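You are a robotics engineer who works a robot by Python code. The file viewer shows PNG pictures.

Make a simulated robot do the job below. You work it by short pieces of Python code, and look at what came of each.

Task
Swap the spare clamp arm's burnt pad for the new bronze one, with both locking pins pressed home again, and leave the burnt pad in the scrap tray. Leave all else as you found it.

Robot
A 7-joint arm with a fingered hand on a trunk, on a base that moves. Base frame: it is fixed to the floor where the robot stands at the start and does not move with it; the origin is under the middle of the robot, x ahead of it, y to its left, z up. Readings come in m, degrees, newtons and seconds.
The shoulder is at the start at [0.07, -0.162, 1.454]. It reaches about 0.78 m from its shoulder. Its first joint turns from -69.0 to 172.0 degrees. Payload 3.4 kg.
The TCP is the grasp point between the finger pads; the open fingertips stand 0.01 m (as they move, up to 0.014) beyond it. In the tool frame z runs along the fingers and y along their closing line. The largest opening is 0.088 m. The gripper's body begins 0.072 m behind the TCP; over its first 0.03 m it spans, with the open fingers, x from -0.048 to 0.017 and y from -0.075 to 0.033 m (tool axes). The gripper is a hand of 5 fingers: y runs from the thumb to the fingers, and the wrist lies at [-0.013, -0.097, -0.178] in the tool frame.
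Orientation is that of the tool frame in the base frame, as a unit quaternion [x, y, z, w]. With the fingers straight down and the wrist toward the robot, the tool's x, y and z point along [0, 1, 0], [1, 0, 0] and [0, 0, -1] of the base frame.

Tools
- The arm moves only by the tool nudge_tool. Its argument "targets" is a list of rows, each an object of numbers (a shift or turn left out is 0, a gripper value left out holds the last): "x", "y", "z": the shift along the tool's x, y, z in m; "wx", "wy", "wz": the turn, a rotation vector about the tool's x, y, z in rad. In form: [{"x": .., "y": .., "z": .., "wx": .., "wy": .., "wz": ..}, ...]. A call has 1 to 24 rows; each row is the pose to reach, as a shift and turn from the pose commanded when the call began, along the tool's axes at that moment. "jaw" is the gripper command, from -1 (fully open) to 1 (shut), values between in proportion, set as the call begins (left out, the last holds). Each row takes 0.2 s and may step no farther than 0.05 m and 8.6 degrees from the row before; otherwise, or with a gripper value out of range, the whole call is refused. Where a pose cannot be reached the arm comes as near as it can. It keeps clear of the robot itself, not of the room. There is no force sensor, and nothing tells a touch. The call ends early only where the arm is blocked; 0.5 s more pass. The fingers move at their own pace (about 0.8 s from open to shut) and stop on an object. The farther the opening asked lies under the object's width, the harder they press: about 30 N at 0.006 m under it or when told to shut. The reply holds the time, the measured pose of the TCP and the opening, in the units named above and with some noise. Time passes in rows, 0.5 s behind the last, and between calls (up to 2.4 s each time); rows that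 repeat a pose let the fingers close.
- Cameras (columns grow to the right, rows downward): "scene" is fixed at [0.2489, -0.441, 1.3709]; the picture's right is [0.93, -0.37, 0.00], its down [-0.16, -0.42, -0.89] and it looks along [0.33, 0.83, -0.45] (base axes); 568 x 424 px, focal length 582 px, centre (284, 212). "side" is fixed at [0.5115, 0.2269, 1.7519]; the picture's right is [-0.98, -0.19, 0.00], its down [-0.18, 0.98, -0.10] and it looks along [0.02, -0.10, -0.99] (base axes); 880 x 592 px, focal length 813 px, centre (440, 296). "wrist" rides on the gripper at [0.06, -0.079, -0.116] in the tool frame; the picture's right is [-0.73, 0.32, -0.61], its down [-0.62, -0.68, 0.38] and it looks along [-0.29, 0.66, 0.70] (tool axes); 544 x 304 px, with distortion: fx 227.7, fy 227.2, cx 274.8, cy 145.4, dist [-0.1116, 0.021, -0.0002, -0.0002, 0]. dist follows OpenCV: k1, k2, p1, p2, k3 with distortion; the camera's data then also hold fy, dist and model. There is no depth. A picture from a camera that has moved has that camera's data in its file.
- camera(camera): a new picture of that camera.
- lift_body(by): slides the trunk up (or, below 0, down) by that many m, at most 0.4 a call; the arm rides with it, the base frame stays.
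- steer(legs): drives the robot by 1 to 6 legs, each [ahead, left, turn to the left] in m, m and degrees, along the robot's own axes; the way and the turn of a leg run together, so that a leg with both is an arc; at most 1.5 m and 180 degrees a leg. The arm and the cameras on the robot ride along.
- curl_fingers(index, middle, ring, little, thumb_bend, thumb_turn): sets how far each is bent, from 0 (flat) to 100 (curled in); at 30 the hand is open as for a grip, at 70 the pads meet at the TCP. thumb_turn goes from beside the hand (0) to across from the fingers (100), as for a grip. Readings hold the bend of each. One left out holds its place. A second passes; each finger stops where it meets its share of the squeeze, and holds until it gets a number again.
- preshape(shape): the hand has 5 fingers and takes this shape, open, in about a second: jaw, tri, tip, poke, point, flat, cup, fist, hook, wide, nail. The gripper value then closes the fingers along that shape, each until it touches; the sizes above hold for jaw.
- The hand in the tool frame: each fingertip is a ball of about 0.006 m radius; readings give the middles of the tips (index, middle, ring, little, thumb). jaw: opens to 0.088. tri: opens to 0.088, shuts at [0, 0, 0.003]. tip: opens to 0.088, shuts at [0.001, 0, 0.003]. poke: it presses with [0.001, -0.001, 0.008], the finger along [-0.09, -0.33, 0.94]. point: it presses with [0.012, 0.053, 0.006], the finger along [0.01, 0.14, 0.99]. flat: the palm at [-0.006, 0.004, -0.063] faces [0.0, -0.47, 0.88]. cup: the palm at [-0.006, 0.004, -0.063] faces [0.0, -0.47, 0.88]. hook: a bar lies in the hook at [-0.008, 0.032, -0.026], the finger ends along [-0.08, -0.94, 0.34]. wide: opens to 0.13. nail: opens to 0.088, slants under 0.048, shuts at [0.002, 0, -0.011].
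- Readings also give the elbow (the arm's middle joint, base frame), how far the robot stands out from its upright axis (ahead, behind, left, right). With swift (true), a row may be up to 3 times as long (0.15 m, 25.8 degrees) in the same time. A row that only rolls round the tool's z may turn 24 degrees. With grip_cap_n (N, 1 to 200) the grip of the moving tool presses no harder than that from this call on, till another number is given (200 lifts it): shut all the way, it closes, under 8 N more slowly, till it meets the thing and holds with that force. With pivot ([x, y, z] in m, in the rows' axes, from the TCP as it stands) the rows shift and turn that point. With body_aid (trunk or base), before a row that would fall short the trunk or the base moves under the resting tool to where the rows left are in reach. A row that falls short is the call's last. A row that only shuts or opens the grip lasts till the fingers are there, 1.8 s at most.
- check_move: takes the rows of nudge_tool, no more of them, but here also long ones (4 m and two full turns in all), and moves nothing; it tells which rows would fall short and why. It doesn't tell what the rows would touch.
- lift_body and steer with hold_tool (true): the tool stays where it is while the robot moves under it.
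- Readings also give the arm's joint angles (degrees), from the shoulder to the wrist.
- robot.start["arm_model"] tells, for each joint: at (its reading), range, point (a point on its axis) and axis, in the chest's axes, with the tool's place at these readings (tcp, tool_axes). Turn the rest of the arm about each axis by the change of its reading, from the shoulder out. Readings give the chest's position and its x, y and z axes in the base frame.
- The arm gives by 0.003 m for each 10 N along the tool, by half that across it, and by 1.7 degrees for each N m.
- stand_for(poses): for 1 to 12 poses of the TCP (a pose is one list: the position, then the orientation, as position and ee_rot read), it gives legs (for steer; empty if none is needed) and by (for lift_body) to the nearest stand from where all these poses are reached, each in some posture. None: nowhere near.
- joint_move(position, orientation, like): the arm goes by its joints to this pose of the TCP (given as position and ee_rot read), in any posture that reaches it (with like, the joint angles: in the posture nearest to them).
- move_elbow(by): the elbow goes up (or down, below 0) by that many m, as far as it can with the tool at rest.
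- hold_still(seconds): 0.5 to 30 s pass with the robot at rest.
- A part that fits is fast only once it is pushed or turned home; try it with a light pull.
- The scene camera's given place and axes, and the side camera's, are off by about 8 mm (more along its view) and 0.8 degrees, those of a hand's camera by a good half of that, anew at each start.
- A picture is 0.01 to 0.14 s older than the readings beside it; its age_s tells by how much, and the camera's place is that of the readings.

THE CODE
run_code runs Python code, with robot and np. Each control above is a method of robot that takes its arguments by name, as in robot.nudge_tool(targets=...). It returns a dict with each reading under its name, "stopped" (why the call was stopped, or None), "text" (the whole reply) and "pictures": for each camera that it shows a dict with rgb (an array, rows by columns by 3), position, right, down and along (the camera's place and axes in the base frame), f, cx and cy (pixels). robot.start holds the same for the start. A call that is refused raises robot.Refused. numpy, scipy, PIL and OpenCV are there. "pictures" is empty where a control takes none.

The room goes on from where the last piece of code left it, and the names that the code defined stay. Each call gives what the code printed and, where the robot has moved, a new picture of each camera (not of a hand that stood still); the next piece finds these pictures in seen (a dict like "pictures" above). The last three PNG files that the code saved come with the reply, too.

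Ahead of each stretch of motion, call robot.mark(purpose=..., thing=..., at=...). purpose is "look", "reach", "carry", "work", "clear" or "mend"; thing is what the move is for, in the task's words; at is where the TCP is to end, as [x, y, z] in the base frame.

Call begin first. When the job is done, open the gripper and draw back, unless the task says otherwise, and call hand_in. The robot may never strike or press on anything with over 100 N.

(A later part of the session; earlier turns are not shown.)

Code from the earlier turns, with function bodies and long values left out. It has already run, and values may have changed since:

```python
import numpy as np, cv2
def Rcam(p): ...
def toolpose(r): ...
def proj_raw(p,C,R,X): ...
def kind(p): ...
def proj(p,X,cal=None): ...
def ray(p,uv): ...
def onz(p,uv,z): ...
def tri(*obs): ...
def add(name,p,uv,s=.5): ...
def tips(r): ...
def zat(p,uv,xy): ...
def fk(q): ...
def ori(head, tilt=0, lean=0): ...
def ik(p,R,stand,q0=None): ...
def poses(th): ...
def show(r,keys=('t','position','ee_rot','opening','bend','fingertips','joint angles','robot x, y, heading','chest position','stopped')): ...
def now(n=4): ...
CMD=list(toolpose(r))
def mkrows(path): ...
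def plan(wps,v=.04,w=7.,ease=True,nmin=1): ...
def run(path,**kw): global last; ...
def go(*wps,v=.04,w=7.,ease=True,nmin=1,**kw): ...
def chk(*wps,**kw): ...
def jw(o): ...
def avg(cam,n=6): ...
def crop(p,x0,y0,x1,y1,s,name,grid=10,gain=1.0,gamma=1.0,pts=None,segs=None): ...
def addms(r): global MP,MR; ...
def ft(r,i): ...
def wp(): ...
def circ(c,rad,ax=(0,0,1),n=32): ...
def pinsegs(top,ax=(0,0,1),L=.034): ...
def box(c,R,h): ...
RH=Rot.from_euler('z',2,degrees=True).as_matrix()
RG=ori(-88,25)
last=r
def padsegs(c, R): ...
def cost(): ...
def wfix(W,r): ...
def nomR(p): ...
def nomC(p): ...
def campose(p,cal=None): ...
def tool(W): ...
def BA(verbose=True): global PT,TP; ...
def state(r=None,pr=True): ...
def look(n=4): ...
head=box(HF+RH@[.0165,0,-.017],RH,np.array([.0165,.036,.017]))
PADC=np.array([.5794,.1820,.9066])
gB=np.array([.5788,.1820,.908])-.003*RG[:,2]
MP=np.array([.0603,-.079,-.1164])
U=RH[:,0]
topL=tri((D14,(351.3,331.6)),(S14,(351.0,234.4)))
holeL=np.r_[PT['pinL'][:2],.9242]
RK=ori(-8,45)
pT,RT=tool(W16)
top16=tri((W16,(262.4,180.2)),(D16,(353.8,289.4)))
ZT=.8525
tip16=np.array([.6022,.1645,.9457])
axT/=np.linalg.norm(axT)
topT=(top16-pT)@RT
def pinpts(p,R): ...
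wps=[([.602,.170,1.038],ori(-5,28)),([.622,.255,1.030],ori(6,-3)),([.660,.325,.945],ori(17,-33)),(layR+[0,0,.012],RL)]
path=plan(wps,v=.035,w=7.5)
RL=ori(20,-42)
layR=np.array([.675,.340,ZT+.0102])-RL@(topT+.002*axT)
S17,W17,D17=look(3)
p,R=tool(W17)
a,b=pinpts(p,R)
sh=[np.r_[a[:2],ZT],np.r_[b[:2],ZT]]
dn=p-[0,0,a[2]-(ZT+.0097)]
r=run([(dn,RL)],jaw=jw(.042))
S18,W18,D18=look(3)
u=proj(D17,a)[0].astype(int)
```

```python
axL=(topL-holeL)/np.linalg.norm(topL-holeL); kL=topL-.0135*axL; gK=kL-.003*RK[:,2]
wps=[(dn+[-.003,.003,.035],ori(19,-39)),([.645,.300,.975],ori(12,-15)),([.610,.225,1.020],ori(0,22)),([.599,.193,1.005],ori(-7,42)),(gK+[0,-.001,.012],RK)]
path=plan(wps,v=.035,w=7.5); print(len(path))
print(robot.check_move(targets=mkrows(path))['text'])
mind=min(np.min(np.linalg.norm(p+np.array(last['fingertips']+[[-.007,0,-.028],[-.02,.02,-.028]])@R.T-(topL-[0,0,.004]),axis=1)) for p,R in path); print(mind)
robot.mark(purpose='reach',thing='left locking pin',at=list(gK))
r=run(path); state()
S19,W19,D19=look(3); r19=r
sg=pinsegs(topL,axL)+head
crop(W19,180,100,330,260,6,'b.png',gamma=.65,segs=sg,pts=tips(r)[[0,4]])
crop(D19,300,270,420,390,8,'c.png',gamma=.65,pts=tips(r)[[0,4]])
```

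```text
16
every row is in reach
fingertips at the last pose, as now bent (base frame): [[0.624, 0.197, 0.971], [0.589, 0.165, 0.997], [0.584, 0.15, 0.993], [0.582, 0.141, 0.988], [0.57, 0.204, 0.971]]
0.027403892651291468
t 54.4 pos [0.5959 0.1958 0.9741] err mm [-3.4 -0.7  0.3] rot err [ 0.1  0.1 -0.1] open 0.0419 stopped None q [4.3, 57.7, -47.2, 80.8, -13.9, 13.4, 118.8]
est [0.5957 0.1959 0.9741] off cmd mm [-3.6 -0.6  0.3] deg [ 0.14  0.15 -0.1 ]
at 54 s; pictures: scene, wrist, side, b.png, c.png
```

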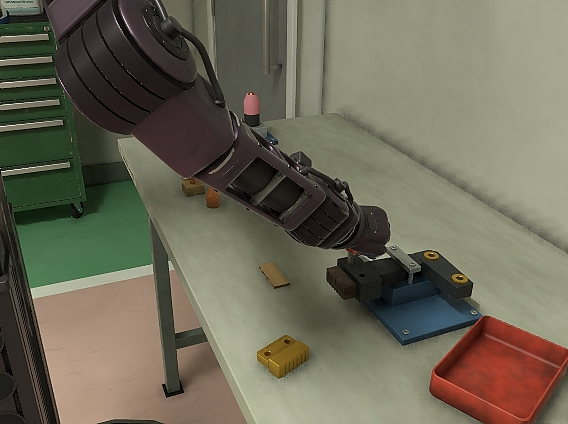

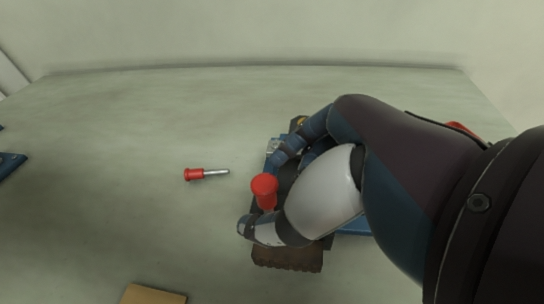

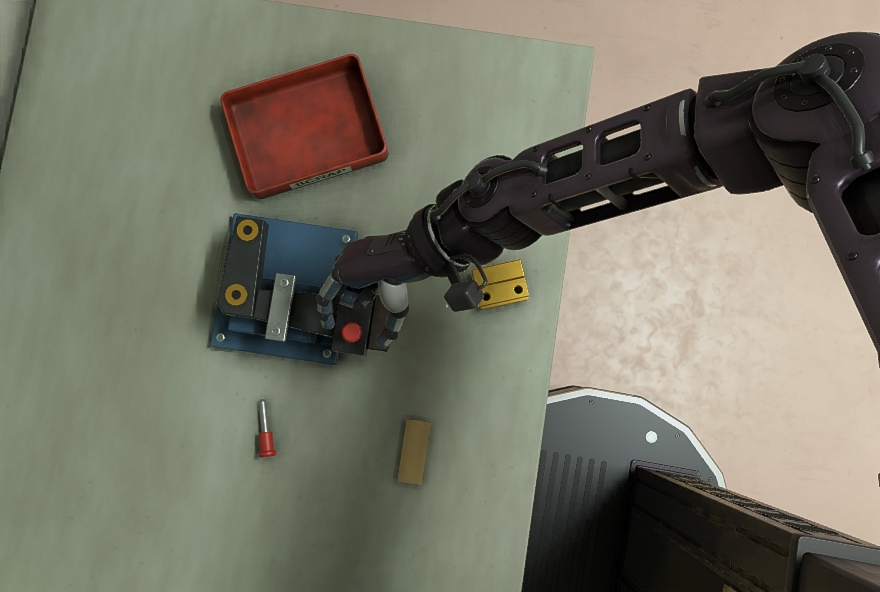

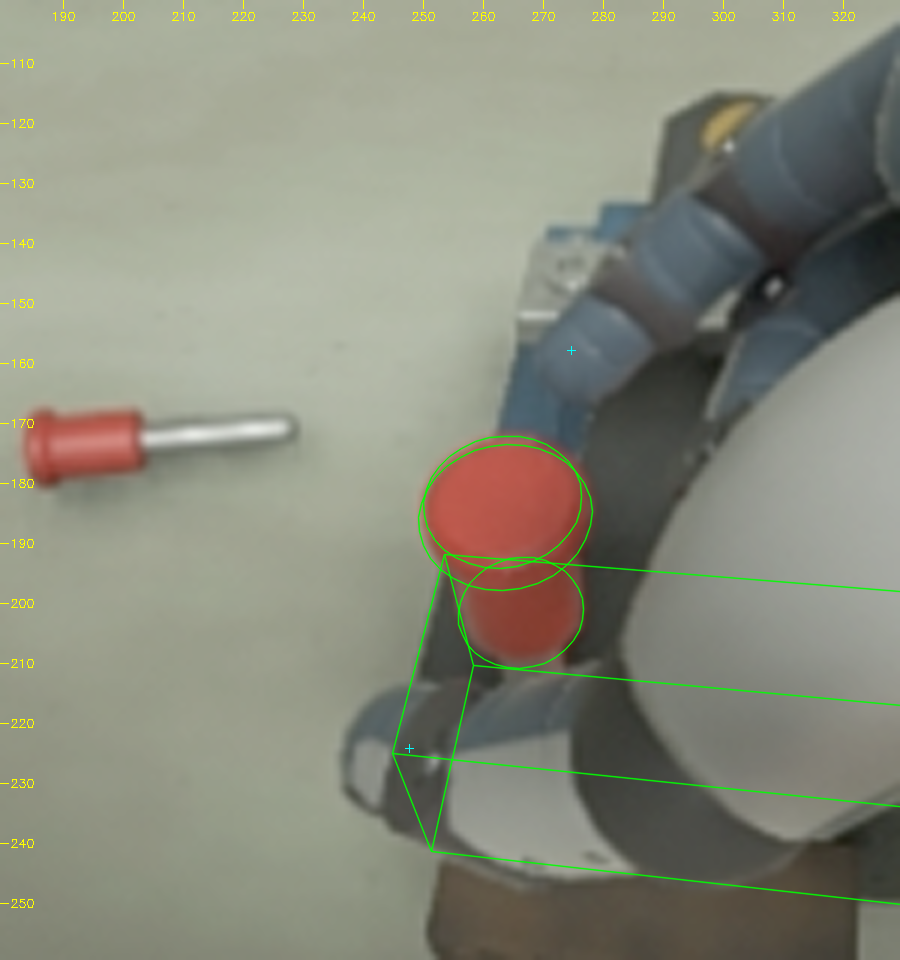

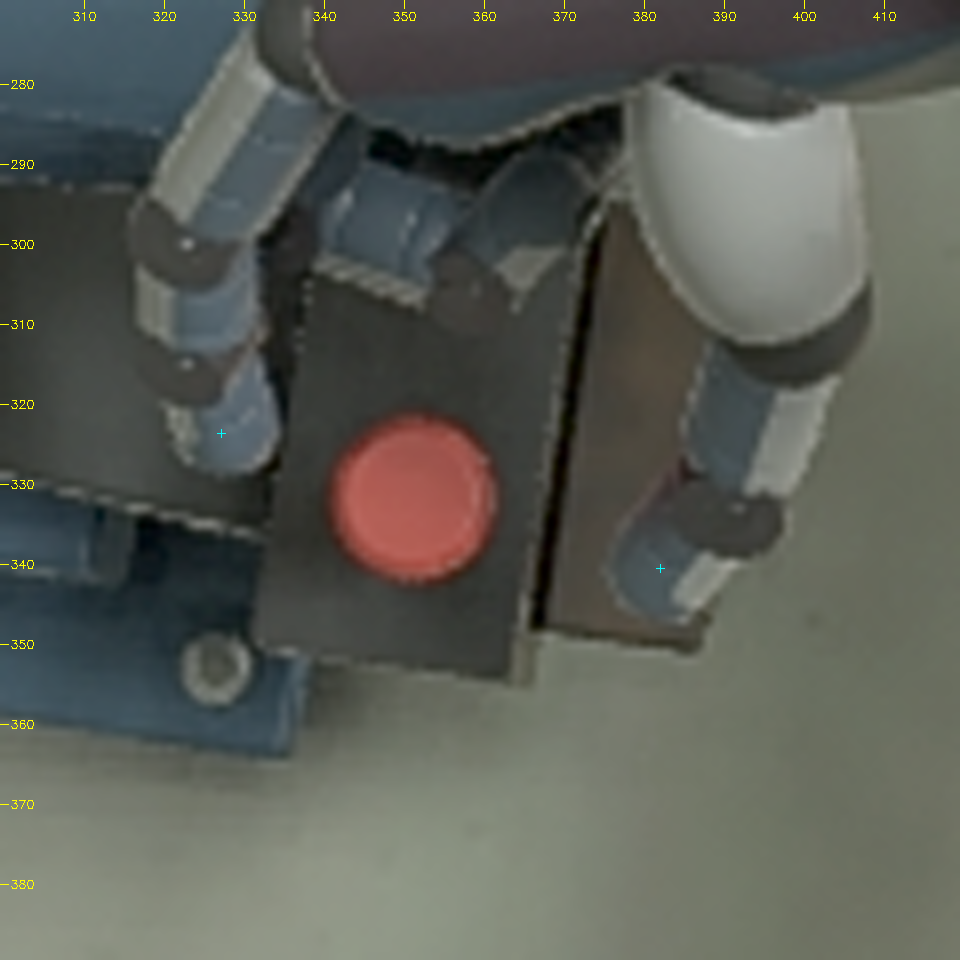

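```python
CMD[0]=tool(W19)[0].copy()
g=gK+.0012*RK[:,1]
r=go((g,RK),v=.005,ease=False); state()
r=run([(g,RK)],jaw=jw(.007),grip_cap_n=9); state(); print(r['fingertips'],r['bend'])
if .006<r['opening']<.02:
    robot.mark(purpose='work',thing='left locking pin',at=list(g+[0,0,.033]))
    r=go((g+[0,0,.033],RK),v=.008); state(); print(r['fingertips'],r['bend'])
    S20,W20,D20=look(3); r20=r
    crop(W20,200,130,340,270,7,'b.png',gamma=.65)
    crop(D20,300,270,420,390,8,'c.png',gamma=.65)
    crop(S20,325,220,385,285,16,'a.png',gamma=.65,pts=[np.r_[PT['pinL'][:2],.9242+k*.01] for k in range(5)])
```

```text
t 55.4 pos [0.6007 0.1969 0.9621] err mm [ 0.2 -0.4  0.3] rot err [-0.1  0.1 -0. ] open 0.0419 stopped None q [6.2, 55.1, -48.4, 76.7, -14.5, 14.8, 118.2]
est [0.6013 0.1976 0.9617] off cmd mm [ 0.8  0.3 -0.2] deg [-0.06  0.2  -0.13]
t 56.7 pos [0.6008 0.1966 0.9621] err mm [ 0.3 -0.7  0.3] rot err [-0.1  0.  -0.3] open 0.0083 stopped None q [6.2, 55.1, -48.4, 76.7, -14.5, 14.7, 118.2]
est [0.6014 0.1973 0.9617] off cmd mm [ 0.9 -0.  -0.1] deg [-0.1   0.2  -0.18]
[[0.0013, 0.0085, 0.0037], [-0.0066, -0.0032, -0.0426], [-0.0219, -0.006, -0.0491], [-0.0304, -0.006, -0.0551], [-0.0003, -0.0131, 0.0022]] [66.0, 96.0, 97.0, 98.0, 64.0, 100.0]
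t 58.6 pos [0.6024 0.1994 0.9925] err mm [ 1.9  2.1 -2.3] rot err [-0.2  0.1 -0.2] open 0.0083 stopped None q [6.6, 60.9, -49.9, 85.5, -13.0, 10.1, 120.9]
est [0.6026 0.1995 0.9931] off cmd mm [ 2.1  2.3 -1.8] deg [-0.15  0.08 -0.2 ]
[[0.0013, 0.0085, 0.0037], [-0.0075, -0.0009, -0.0486], [-0.0207, -0.0041, -0.0548], [-0.0317, -0.0042, -0.0591], [-0.0003, -0.0131, 0.0022]] [65.0, 100.0, 100.0, 100.0, 64.0, 100.0]
at 59 s; pictures: scene, wrist, side, b.png, c.png, a.png
```

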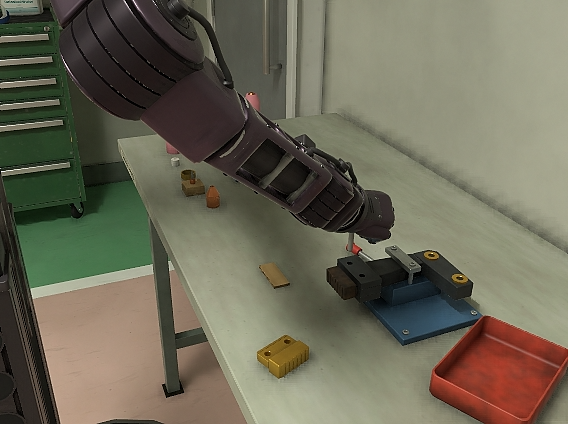

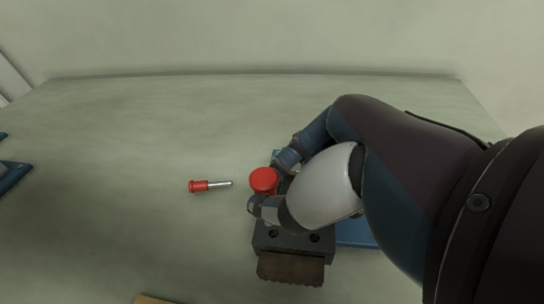

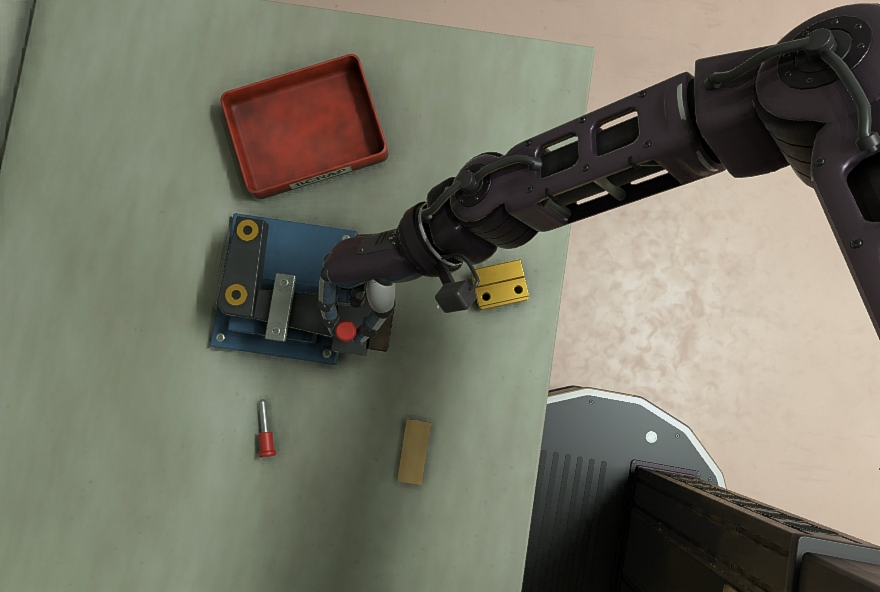

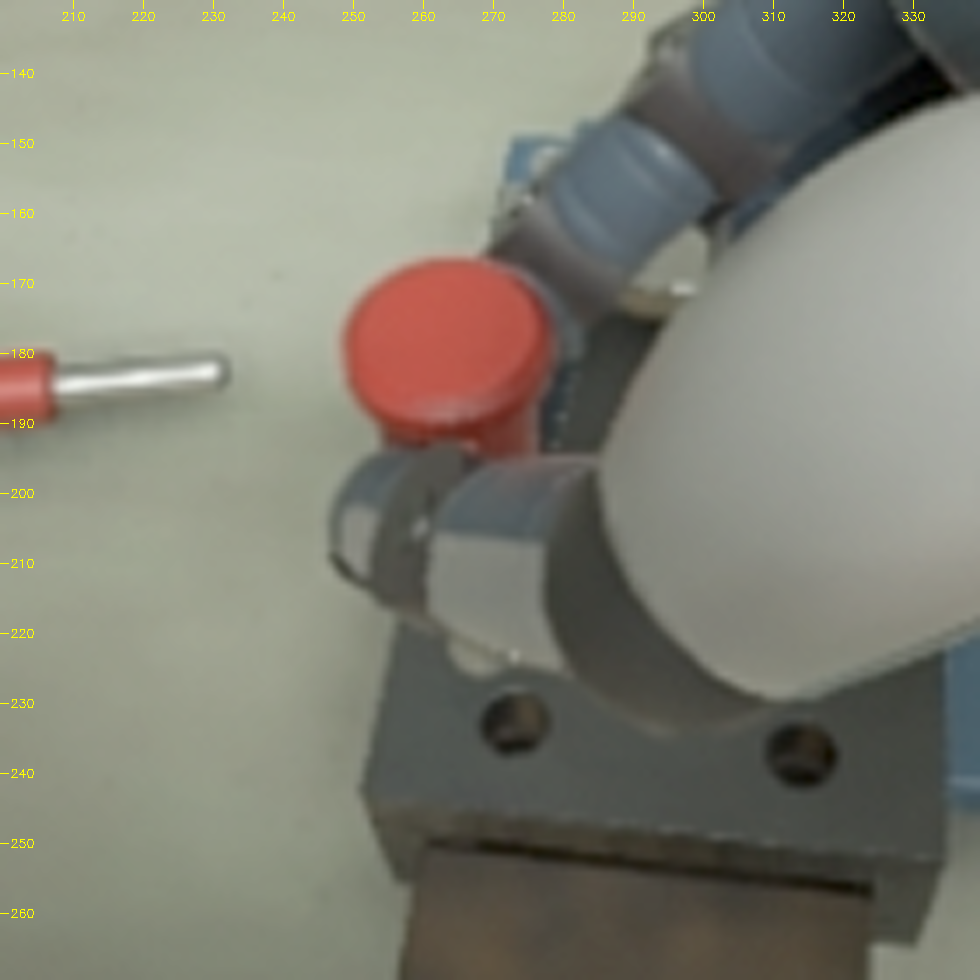

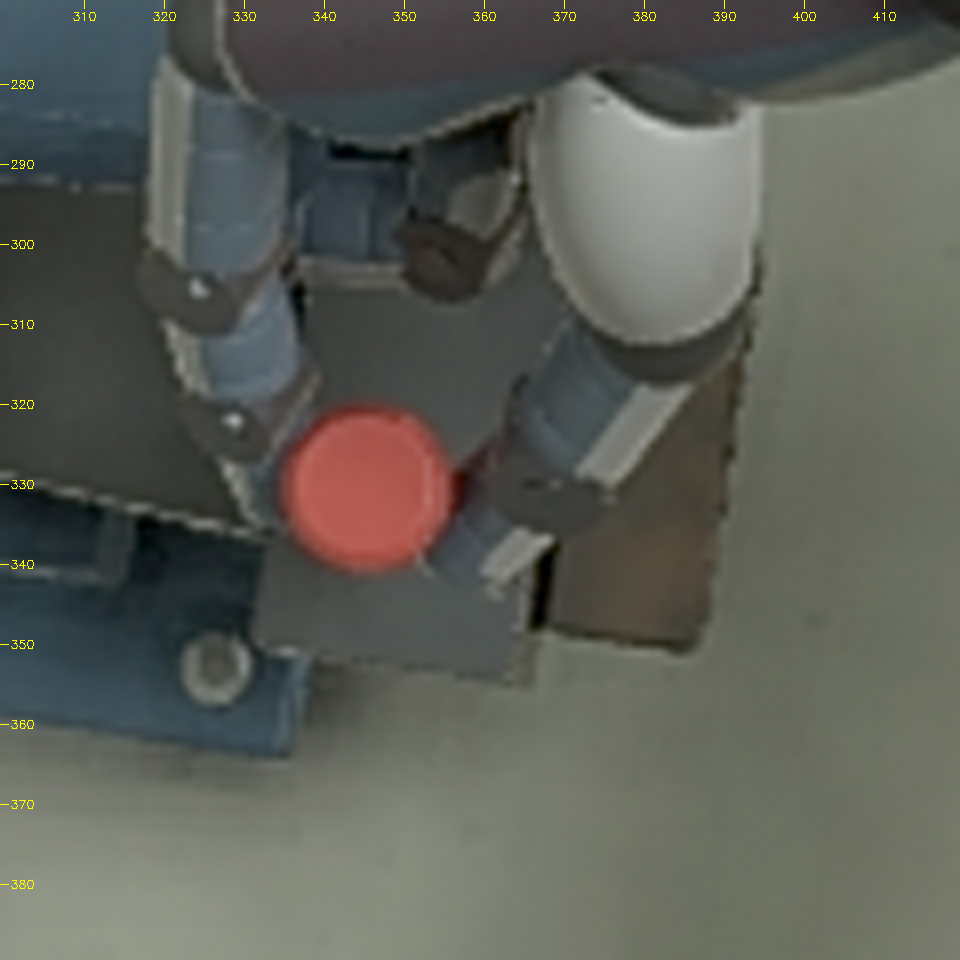

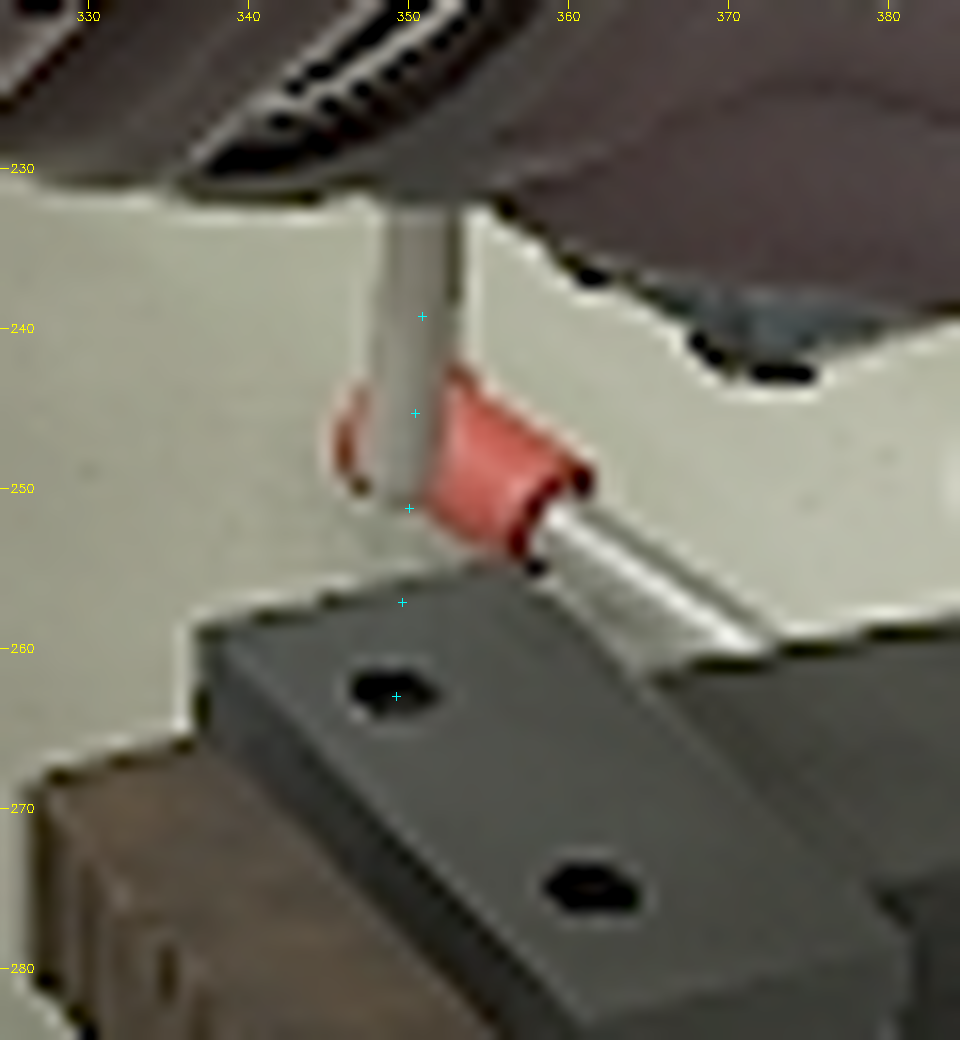

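```python
pT,RT=tool(W20)
top20=tri((W20,(263.3,177.8)),(D20,(345.2,330.2))); topT=(top20-pT)@RT; print(top20,topT)
tip20=tri((W20,(268.0,222.8)),(S20,(349.5,250.0))); print(tip20,np.linalg.norm(tip20-top20))
axT2=RT.T@(tip20-top20); axT2/=np.linalg.norm(axT2); print(axT2,axT)
axT=(axT+axT2)/np.linalg.norm(axT+axT2); print('laid',RL@axT)
layL=np.array([.600,.330,ZT+.0102])-RL@(topT+.002*axT)
CMD[0]=pT.copy()
wps=[([.602,.235,1.005],ori(-1,22)),([.602,.290,.970],ori(10,-12)),([.603,.320,.915],ori(18,-36)),(layL+[0,0,.009],RL)]
path=plan(wps,v=.035,w=7.5); print(len(path),layL)
print(robot.check_move(targets=mkrows(path))['text'])
print([np.round(pinpts(p,R)[1],3).tolist() for p,R in path])
robot.mark(purpose='carry',thing='left locking pin',at=list(layL))
r=run(path); state()
S21,W21,D21=look(3); r21=r
p,R=tool(W21); a,b=pinpts(p,R); print(a,b)
u=proj(S21,a)[0].astype(int); crop(S21,u[0]-50,u[1]-50,u[0]+60,u[1]+40,10,'a.png',gamma=.75,pts=[a,b])
u=proj(D21,a)[0].astype(int); crop(D21,u[0]-50,u[1]-75,u[0]+60,u[1]+35,9,'c.png',gamma=.7,pts=[a,b])
```

```text
[0.60122334 0.20017498 1.00454732] [ 0.00838566 -0.00145077 -0.00782699]
[0.60034948 0.20281871 0.94501766] 0.05959474160618259
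[-0.67468477 -0.01976629  0.73784128] [-0.67030923  0.01665006  0.74189508]
laid [ 0.33884581 -0.93552762 -0.09985788]
15 [0.60460823 0.32158988 0.86269423]
every row is in reach
fingertips at the last pose, as now bent (base frame): [[0.614, 0.322, 0.869], [0.594, 0.347, 0.913], [0.594, 0.34, 0.927], [0.594, 0.335, 0.937], [0.593, 0.315, 0.871]]
[[0.601, 0.205, 0.946], [0.601, 0.209, 0.95], [0.6, 0.213, 0.954], [0.6, 0.218, 0.957], [0.601, 0.223, 0.958], [0.602, 0.229, 0.955], [0.604, 0.236, 0.951], [0.605, 0.242, 0.946], [0.607, 0.249, 0.941], [0.61, 0.256, 0.935], [0.612, 0.264, 0.927], [0.615, 0.27, 0.915], [0.617, 0.273, 0.899], [0.619, 0.274, 0.877], [0.62, 0.274, 0.866]]
t 62.1 pos [0.6044 0.3216 0.8721] err mm [-0.2  0.   0.4] rot err [ 0.2 -0.2  0.1] open 0.0057 stopped None q [41.8, 15.5, -120.7, 69.4, -7.0, -76.3, 83.0]
est [0.604  0.3215 0.8726] off cmd mm [-0.6 -0.1  0.9] deg [ 0.17 -0.12 -0.13]
[0.59869632 0.33176863 0.87285913] [0.6195848  0.27373619 0.86654188]
at 62 s; pictures: scene, wrist, side, a.png, c.png
```

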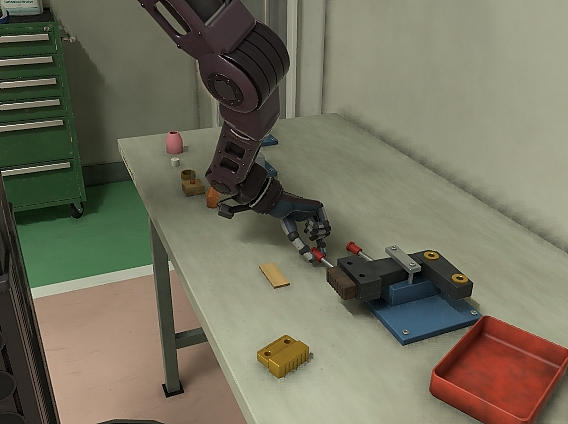

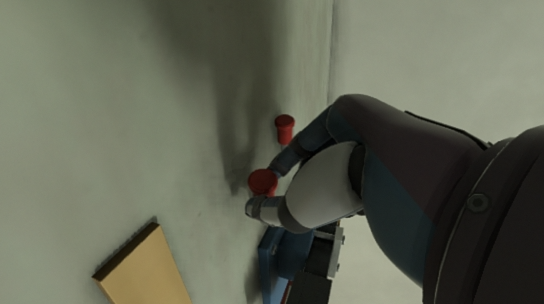

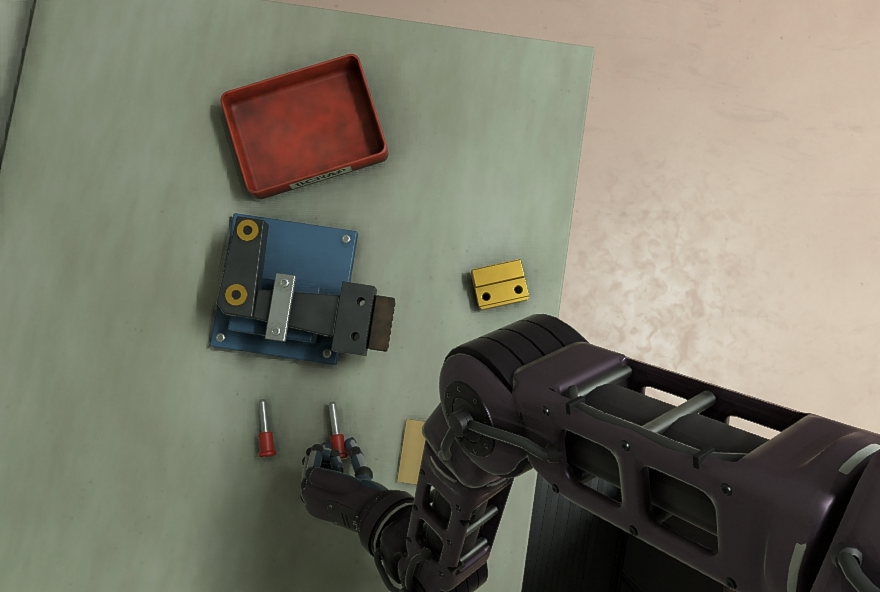

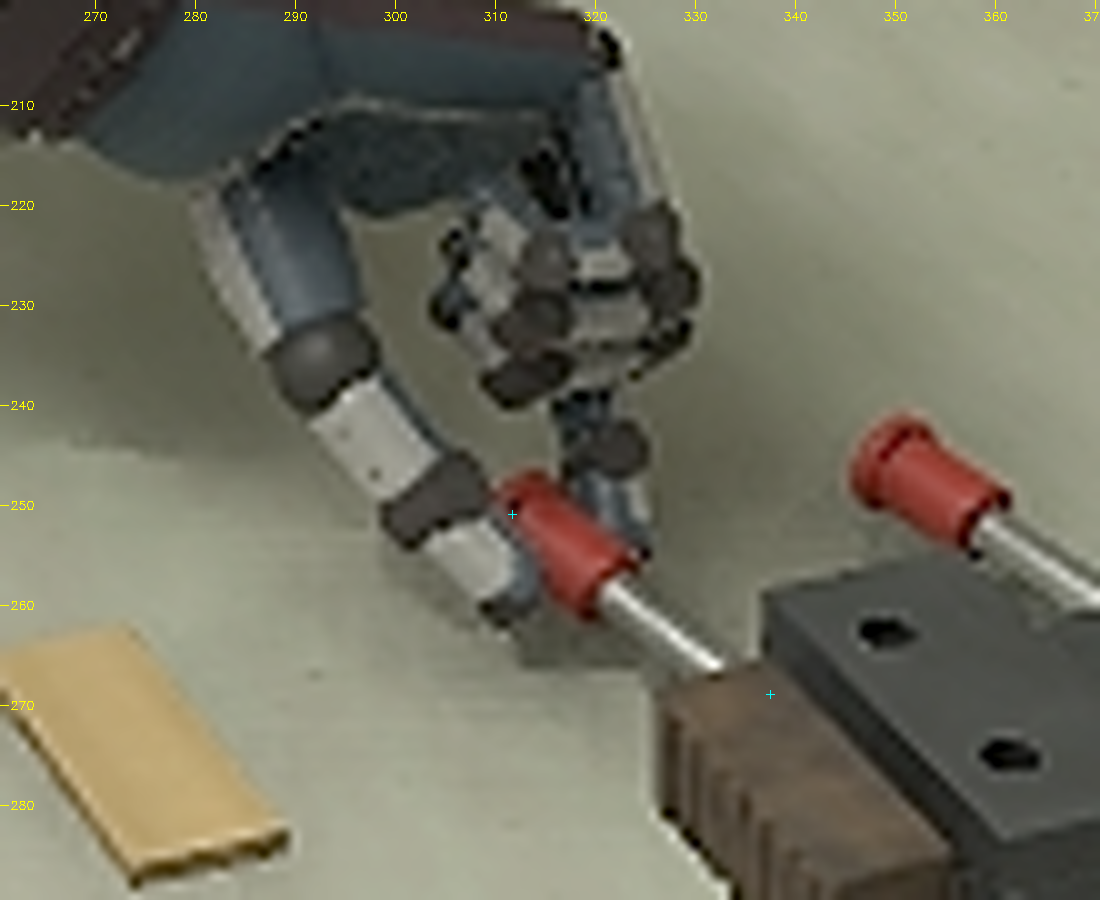

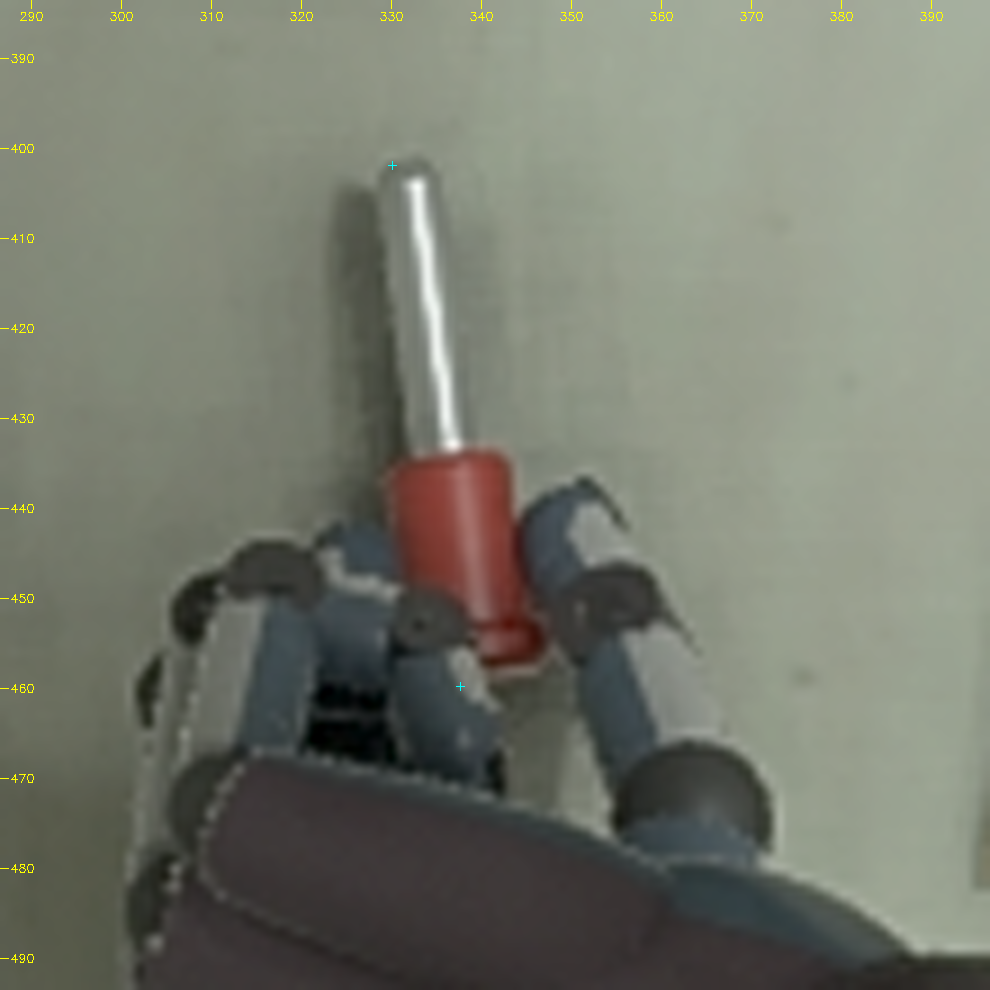

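```python
CMD[0]=p.copy(); dn=np.r_[p[:2],.8627]
r=go((dn,RL),v=.004,ease=False); state()
robot.mark(purpose='clear',thing='left locking pin',at=list(dn))
r=run([(dn,RL)],jaw=jw(.042)); state()
Dx=avg('side',2); u=proj(D21,a)[0].astype(int); crop(Dx,u[0]-50,u[1]-75,u[0]+60,u[1]+35,7,'c.png',gamma=.7)
hov=gB-.045*RG[:,2]
wps=[(dn+[-.003,.003,.035],ori(17,-38)),([.575,.285,.955],ori(-15,-15)),([.550,.220,.970],ori(-60,12)),(hov,RG)]
path=plan(wps,v=.035,w=7.8); print(len(path))
print(robot.check_move(targets=mkrows(path))['text'])
for p,R in path: print(np.round(p,3),np.round((p+np.array([[0,.05,.003],[0,-.05,.003]])@R.T),3).tolist(),np.round(p+R@MP,3))
```

```text
t 63.2 pos [0.6045 0.3213 0.863 ] err mm [ 0.5 -0.2  0.3] rot err [ 0.2 -0.2  0.1] open 0.0087 stopped None q [40.6, 14.4, -120.5, 65.7, -7.4, -74.3, 83.6]
est [0.6045 0.3211 0.8634] off cmd mm [ 0.5 -0.4  0.7] deg [ 0.12 -0.11 -0.14]
t 64.5 pos [0.6044 0.3214 0.8627] err mm [ 0.4 -0.1  0. ] rot err [ 0.2 -0.2  0.1] open 0.0424 stopped None q [40.6, 14.3, -120.5, 65.6, -7.4, -74.2, 83.6]
est [0.6043 0.3212 0.8631] off cmd mm [ 0.4 -0.3  0.4] deg [ 0.14 -0.12 -0.13]
19
every row is in reach
fingertips at the last pose, as now bent (base frame): [[0.561, 0.154, 0.949], [0.535, 0.183, 0.985], [0.52, 0.185, 0.985], [0.508, 0.186, 0.986], [0.559, 0.209, 0.949]]
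[0.603 0.323 0.88 ] [[0.651, 0.338, 0.878], [0.556, 0.305, 0.878]] [0.489 0.413 0.93 ]
[0.6   0.324 0.902] [[0.649, 0.336, 0.9], [0.552, 0.309, 0.9]] [0.492 0.417 0.959]
[0.596 0.321 0.918] [[0.645, 0.327, 0.917], [0.547, 0.311, 0.915]] [0.498 0.42  0.982]
[0.591 0.314 0.932] [[0.641, 0.315, 0.931], [0.541, 0.309, 0.928]] [0.503 0.417 1.004]
[0.585 0.304 0.942] [[0.635, 0.301, 0.941], [0.535, 0.305, 0.938]] [0.509 0.41  1.022]
[0.58  0.294 0.95 ] [[0.629, 0.285, 0.948], [0.53, 0.301, 0.946]] [0.515 0.401 1.038]
[0.575 0.285 0.955] [[0.623, 0.271, 0.952], [0.527, 0.297, 0.952]] [0.522 0.391 1.052]
[0.571 0.276 0.959] [[0.617, 0.258, 0.957], [0.524, 0.294, 0.954]] [0.525 0.382 1.059]
[0.566 0.267 0.962] [[0.61, 0.244, 0.961], [0.521, 0.29, 0.957]] [0.527 0.372 1.066]
[0.561 0.258 0.965] [[0.602, 0.23, 0.964], [0.52, 0.286, 0.959]] [0.529 0.361 1.073]
[0.557 0.249 0.967] [[0.595, 0.216, 0.966], [0.519, 0.281, 0.962]] [0.532 0.348 1.08 ]
[0.553 0.239 0.969] [[0.587, 0.202, 0.967], [0.52, 0.276, 0.964]] [0.534 0.335 1.086]
[0.551 0.229 0.97 ] [[0.581, 0.189, 0.968], [0.522, 0.27, 0.966]] [0.537 0.32  1.092]
[0.55 0.22 0.97] [[0.575, 0.177, 0.967], [0.526, 0.263, 0.967]] [0.541 0.306 1.096]
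[0.551 0.21  0.968] [[0.571, 0.165, 0.966], [0.532, 0.257, 0.965]] [0.545 0.295 1.096]
[0.552 0.201 0.965] [[0.567, 0.153, 0.962], [0.539, 0.249, 0.961]] [0.549 0.284 1.093]
[0.555 0.192 0.959] [[0.564, 0.142, 0.957], [0.547, 0.241, 0.956]] [0.554 0.273 1.088]
[0.557 0.185 0.954] [[0.562, 0.135, 0.951], [0.555, 0.235, 0.951]] [0.559 0.265 1.084]
[0.559 0.181 0.952] [[0.562, 0.131, 0.949], [0.558, 0.231, 0.949]] [0.561 0.26  1.082]
at 64 s; pictures: scene, wrist, side, c.png
```

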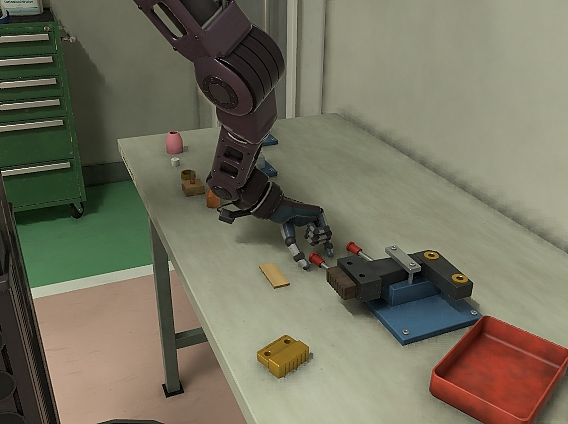

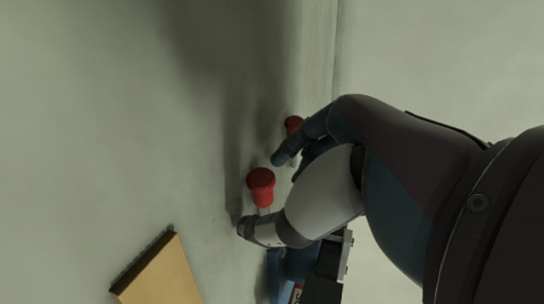

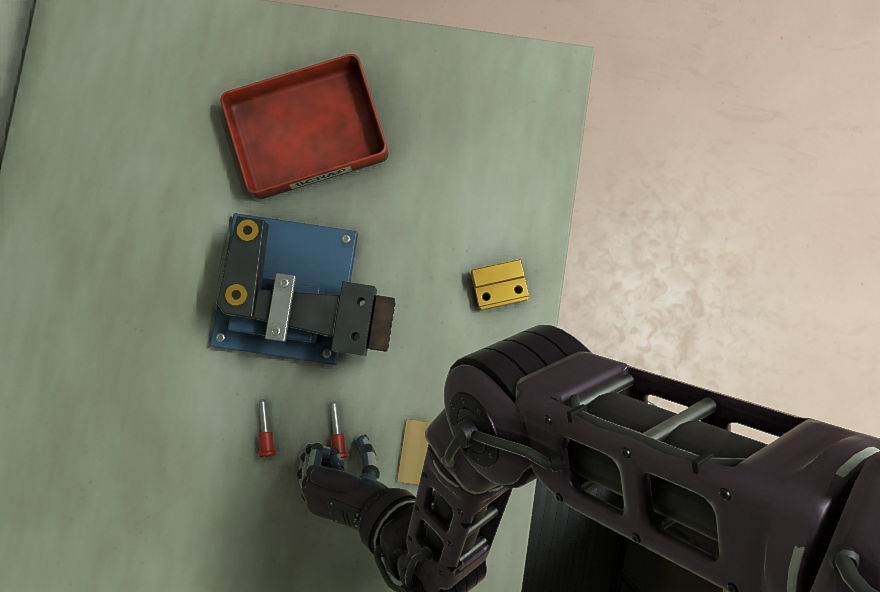

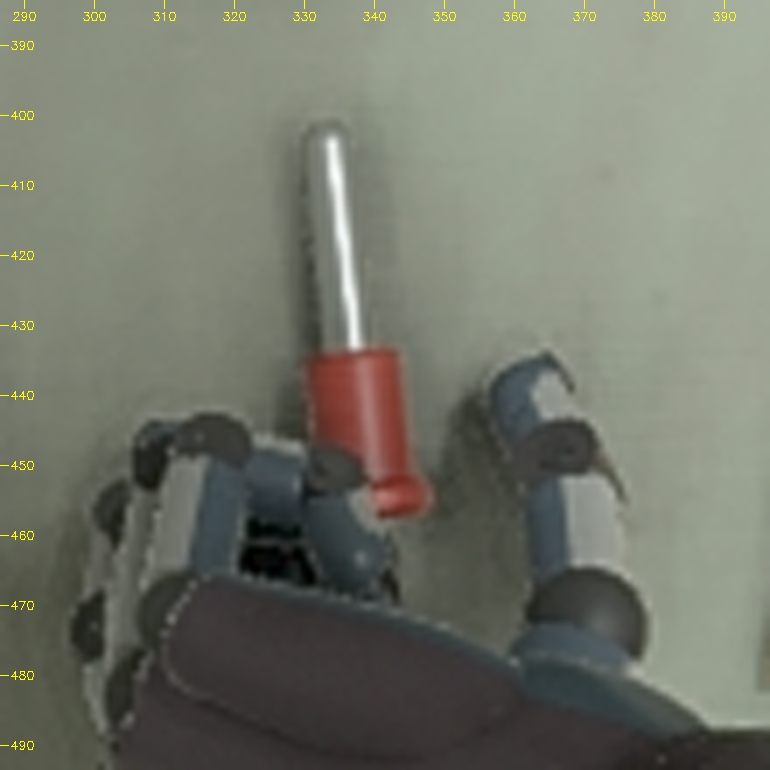

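```python
robot.mark(purpose='reach',thing='burnt pad',at=list(gB))
r=run(path,jaw=jw(.078),grip_cap_n=22); state(); print(r['fingertips'])
S22,W22,D22=look(3); r22=r
sg=box(PADC,RH,np.array([.010,.0272,.010]))+head
crop(W22,150,100,330,280,6,'b.png',gamma=.65,segs=sg,pts=tips(r)[[0,4]])
crop(D22,315,260,445,390,8,'c.png',gamma=.65,segs=sg,pts=tips(r)[[0,4]])
```

```text
t 69.3 pos [0.5602 0.1807 0.9527] err mm [ 1.7 -0.6  1.2] rot err [-0.1  0.  -0.3] open 0.0771 stopped None q [-14.3, 5.0, -2.6, 101.8, -37.0, -69.7, 109.5]
est [0.5597 0.1808 0.9529] off cmd mm [ 1.2 -0.5  1.4] deg [-0.16 -0.13 -0.26]
[[0.0, 0.045, 0.0032], [-0.0064, -0.0029, -0.0399], [-0.0202, -0.0052, -0.047], [-0.0314, -0.0072, -0.0522], [0.0002, -0.0453, 0.0021]]
at 69 s; pictures: scene, wrist, side, b.png, c.png
```

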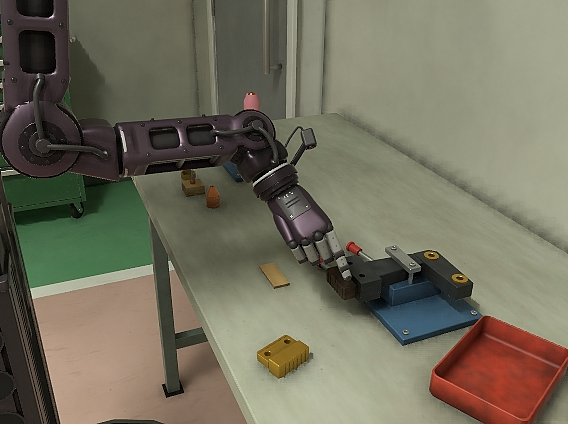

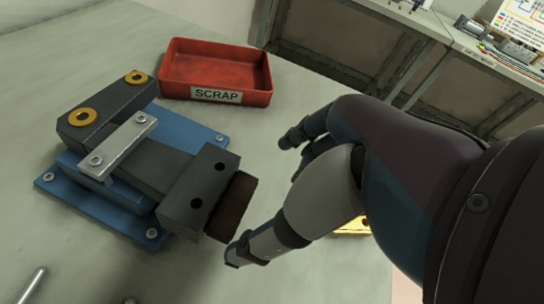

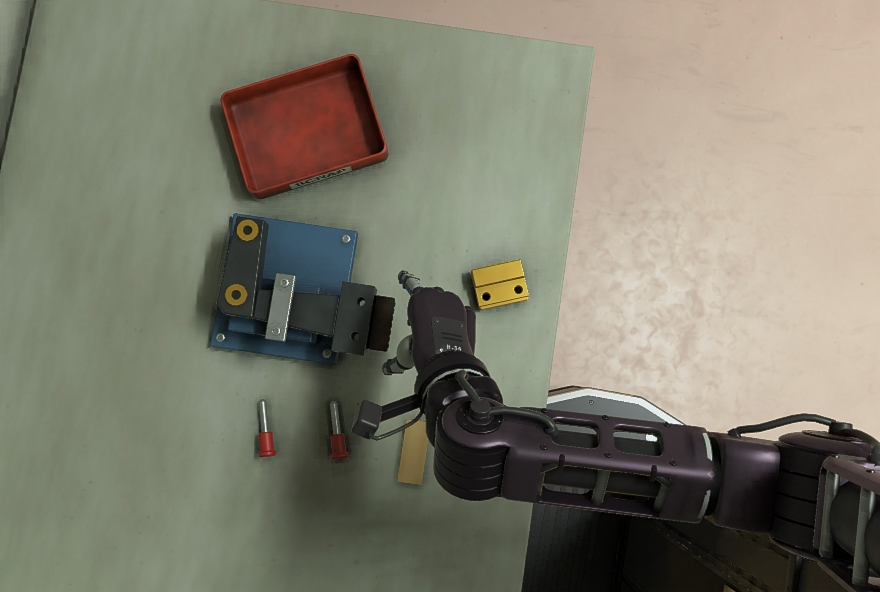

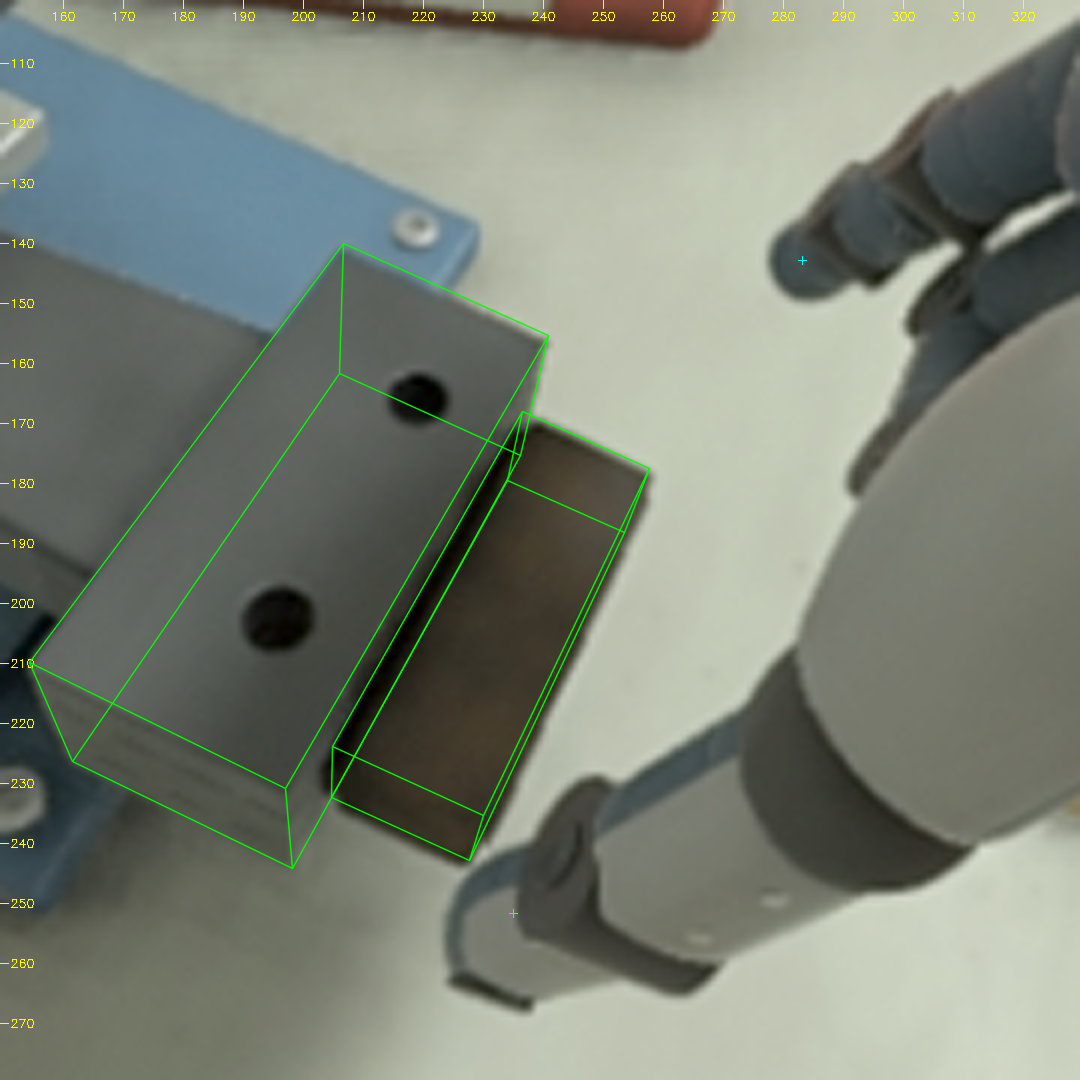

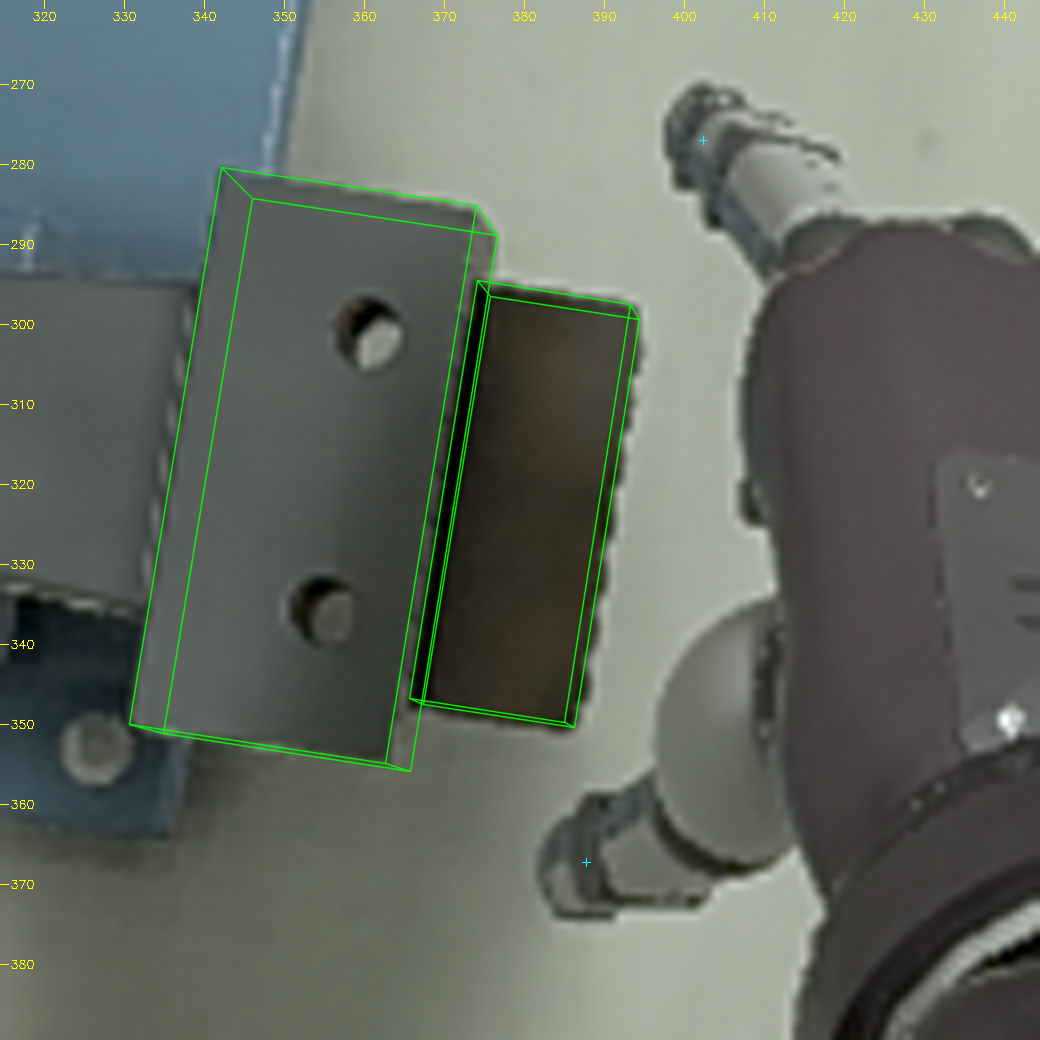

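```python
CMD[0]=tool(W22)[0].copy()
gB2=gB+[0,.0007,0]
r=go((gB2,RG),v=.014); state(); print(r['fingertips'])
r=run([(gB2,RG)],jaw=1,grip_cap_n=22); state(); print(r['fingertips'],r['bend'])
S23,W23,D23=look(3); r23=r
robot.mark(purpose='work',thing='burnt pad',at=list(gB2-.035*U))
r=go((gB2-.006*U,RG),v=.003,ease=False); p,_=state()
if abs((p-CMD[0])@U)<.003:
    r=go((gB2-.036*U,RG),v=.008); state(); print(r['fingertips'],r['bend'])
S24,W24,D24=look(3); r24=r
crop(S24,290,215,400,315,10,'a.png',gamma=.65)
crop(W24,150,90,330,270,6,'b.png',gamma=.5)
crop(D24,325,260,455,390,8,'c.png',gamma=.55)
```

```text
t 70.9 pos [0.5775 0.1829 0.9094] err mm [-0.   0.2 -1.3] rot err [-0.3  0.  -0.3] open 0.0771 stopped None q [-9.1, 7.1, -6.5, 88.1, -38.2, -65.0, 118.3]
est [0.5771 0.1826 0.9095] off cmd mm [-0.4 -0.1 -1.2] deg [-0.1  -0.03 -0.34]
[[0.0, 0.045, 0.0032], [-0.0064, -0.0029, -0.0399], [-0.0202, -0.0052, -0.047], [-0.0314, -0.0072, -0.0522], [0.0002, -0.0453, 0.0021]]
t 72.6 pos [0.5774 0.183  0.9095] err mm [-0.1  0.3 -1.2] rot err [-0.2  0.  -0.2] open 0.0476 stopped None q [-9.2, 7.1, -6.5, 88.2, -38.1, -65.0, 118.2]
est [0.577  0.1826 0.9096] off cmd mm [-0.6 -0.  -1.1] deg [-0.08 -0.02 -0.29]
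[[-0.0002, 0.0298, 0.0036], [-0.0069, -0.003, -0.0443], [-0.0214, -0.0057, -0.0499], [-0.0295, -0.0068, -0.055], [0.0004, -0.0317, 0.0033]] [48.0, 97.0, 98.0, 99.0, 48.0, 100.0]
t 73.3 pos [0.5734 0.1813 0.9088] err mm [ 1.9 -1.1 -1.9] rot err [-0.  -0.2 -0.2] open 0.0457 stopped None q [-9.9, 8.6, -8.2, 88.7, -37.4, -65.7, 120.1]
est [0.5729 0.1813 0.9093] off cmd mm [ 1.4 -1.2 -1.4] deg [ 0.01 -0.03 -0.23]
t 75.7 pos [0.541  0.181  0.9091] err mm [-0.6 -0.4 -1.6] rot err [-0.   0.2 -0.4] open 0.0455 stopped None q [-15.3, 9.6, -8.7, 93.5, -37.9, -66.2, 121.6]
est [0.5407 0.1816 0.9095] off cmd mm [-0.9  0.2 -1.3] deg [-0.11  0.1  -0.28]
[[0.0016, 0.0297, 0.0037], [-0.0066, -0.002, -0.0496], [-0.0211, -0.0047, -0.0547], [-0.0306, -0.0053, -0.0591], [-0.0006, -0.0327, 0.0026]] [48.0, 100.0, 100.0, 100.0, 50.0, 99.0]
at 76 s; pictures: scene, wrist, side, a.png, b.png, c.png
```

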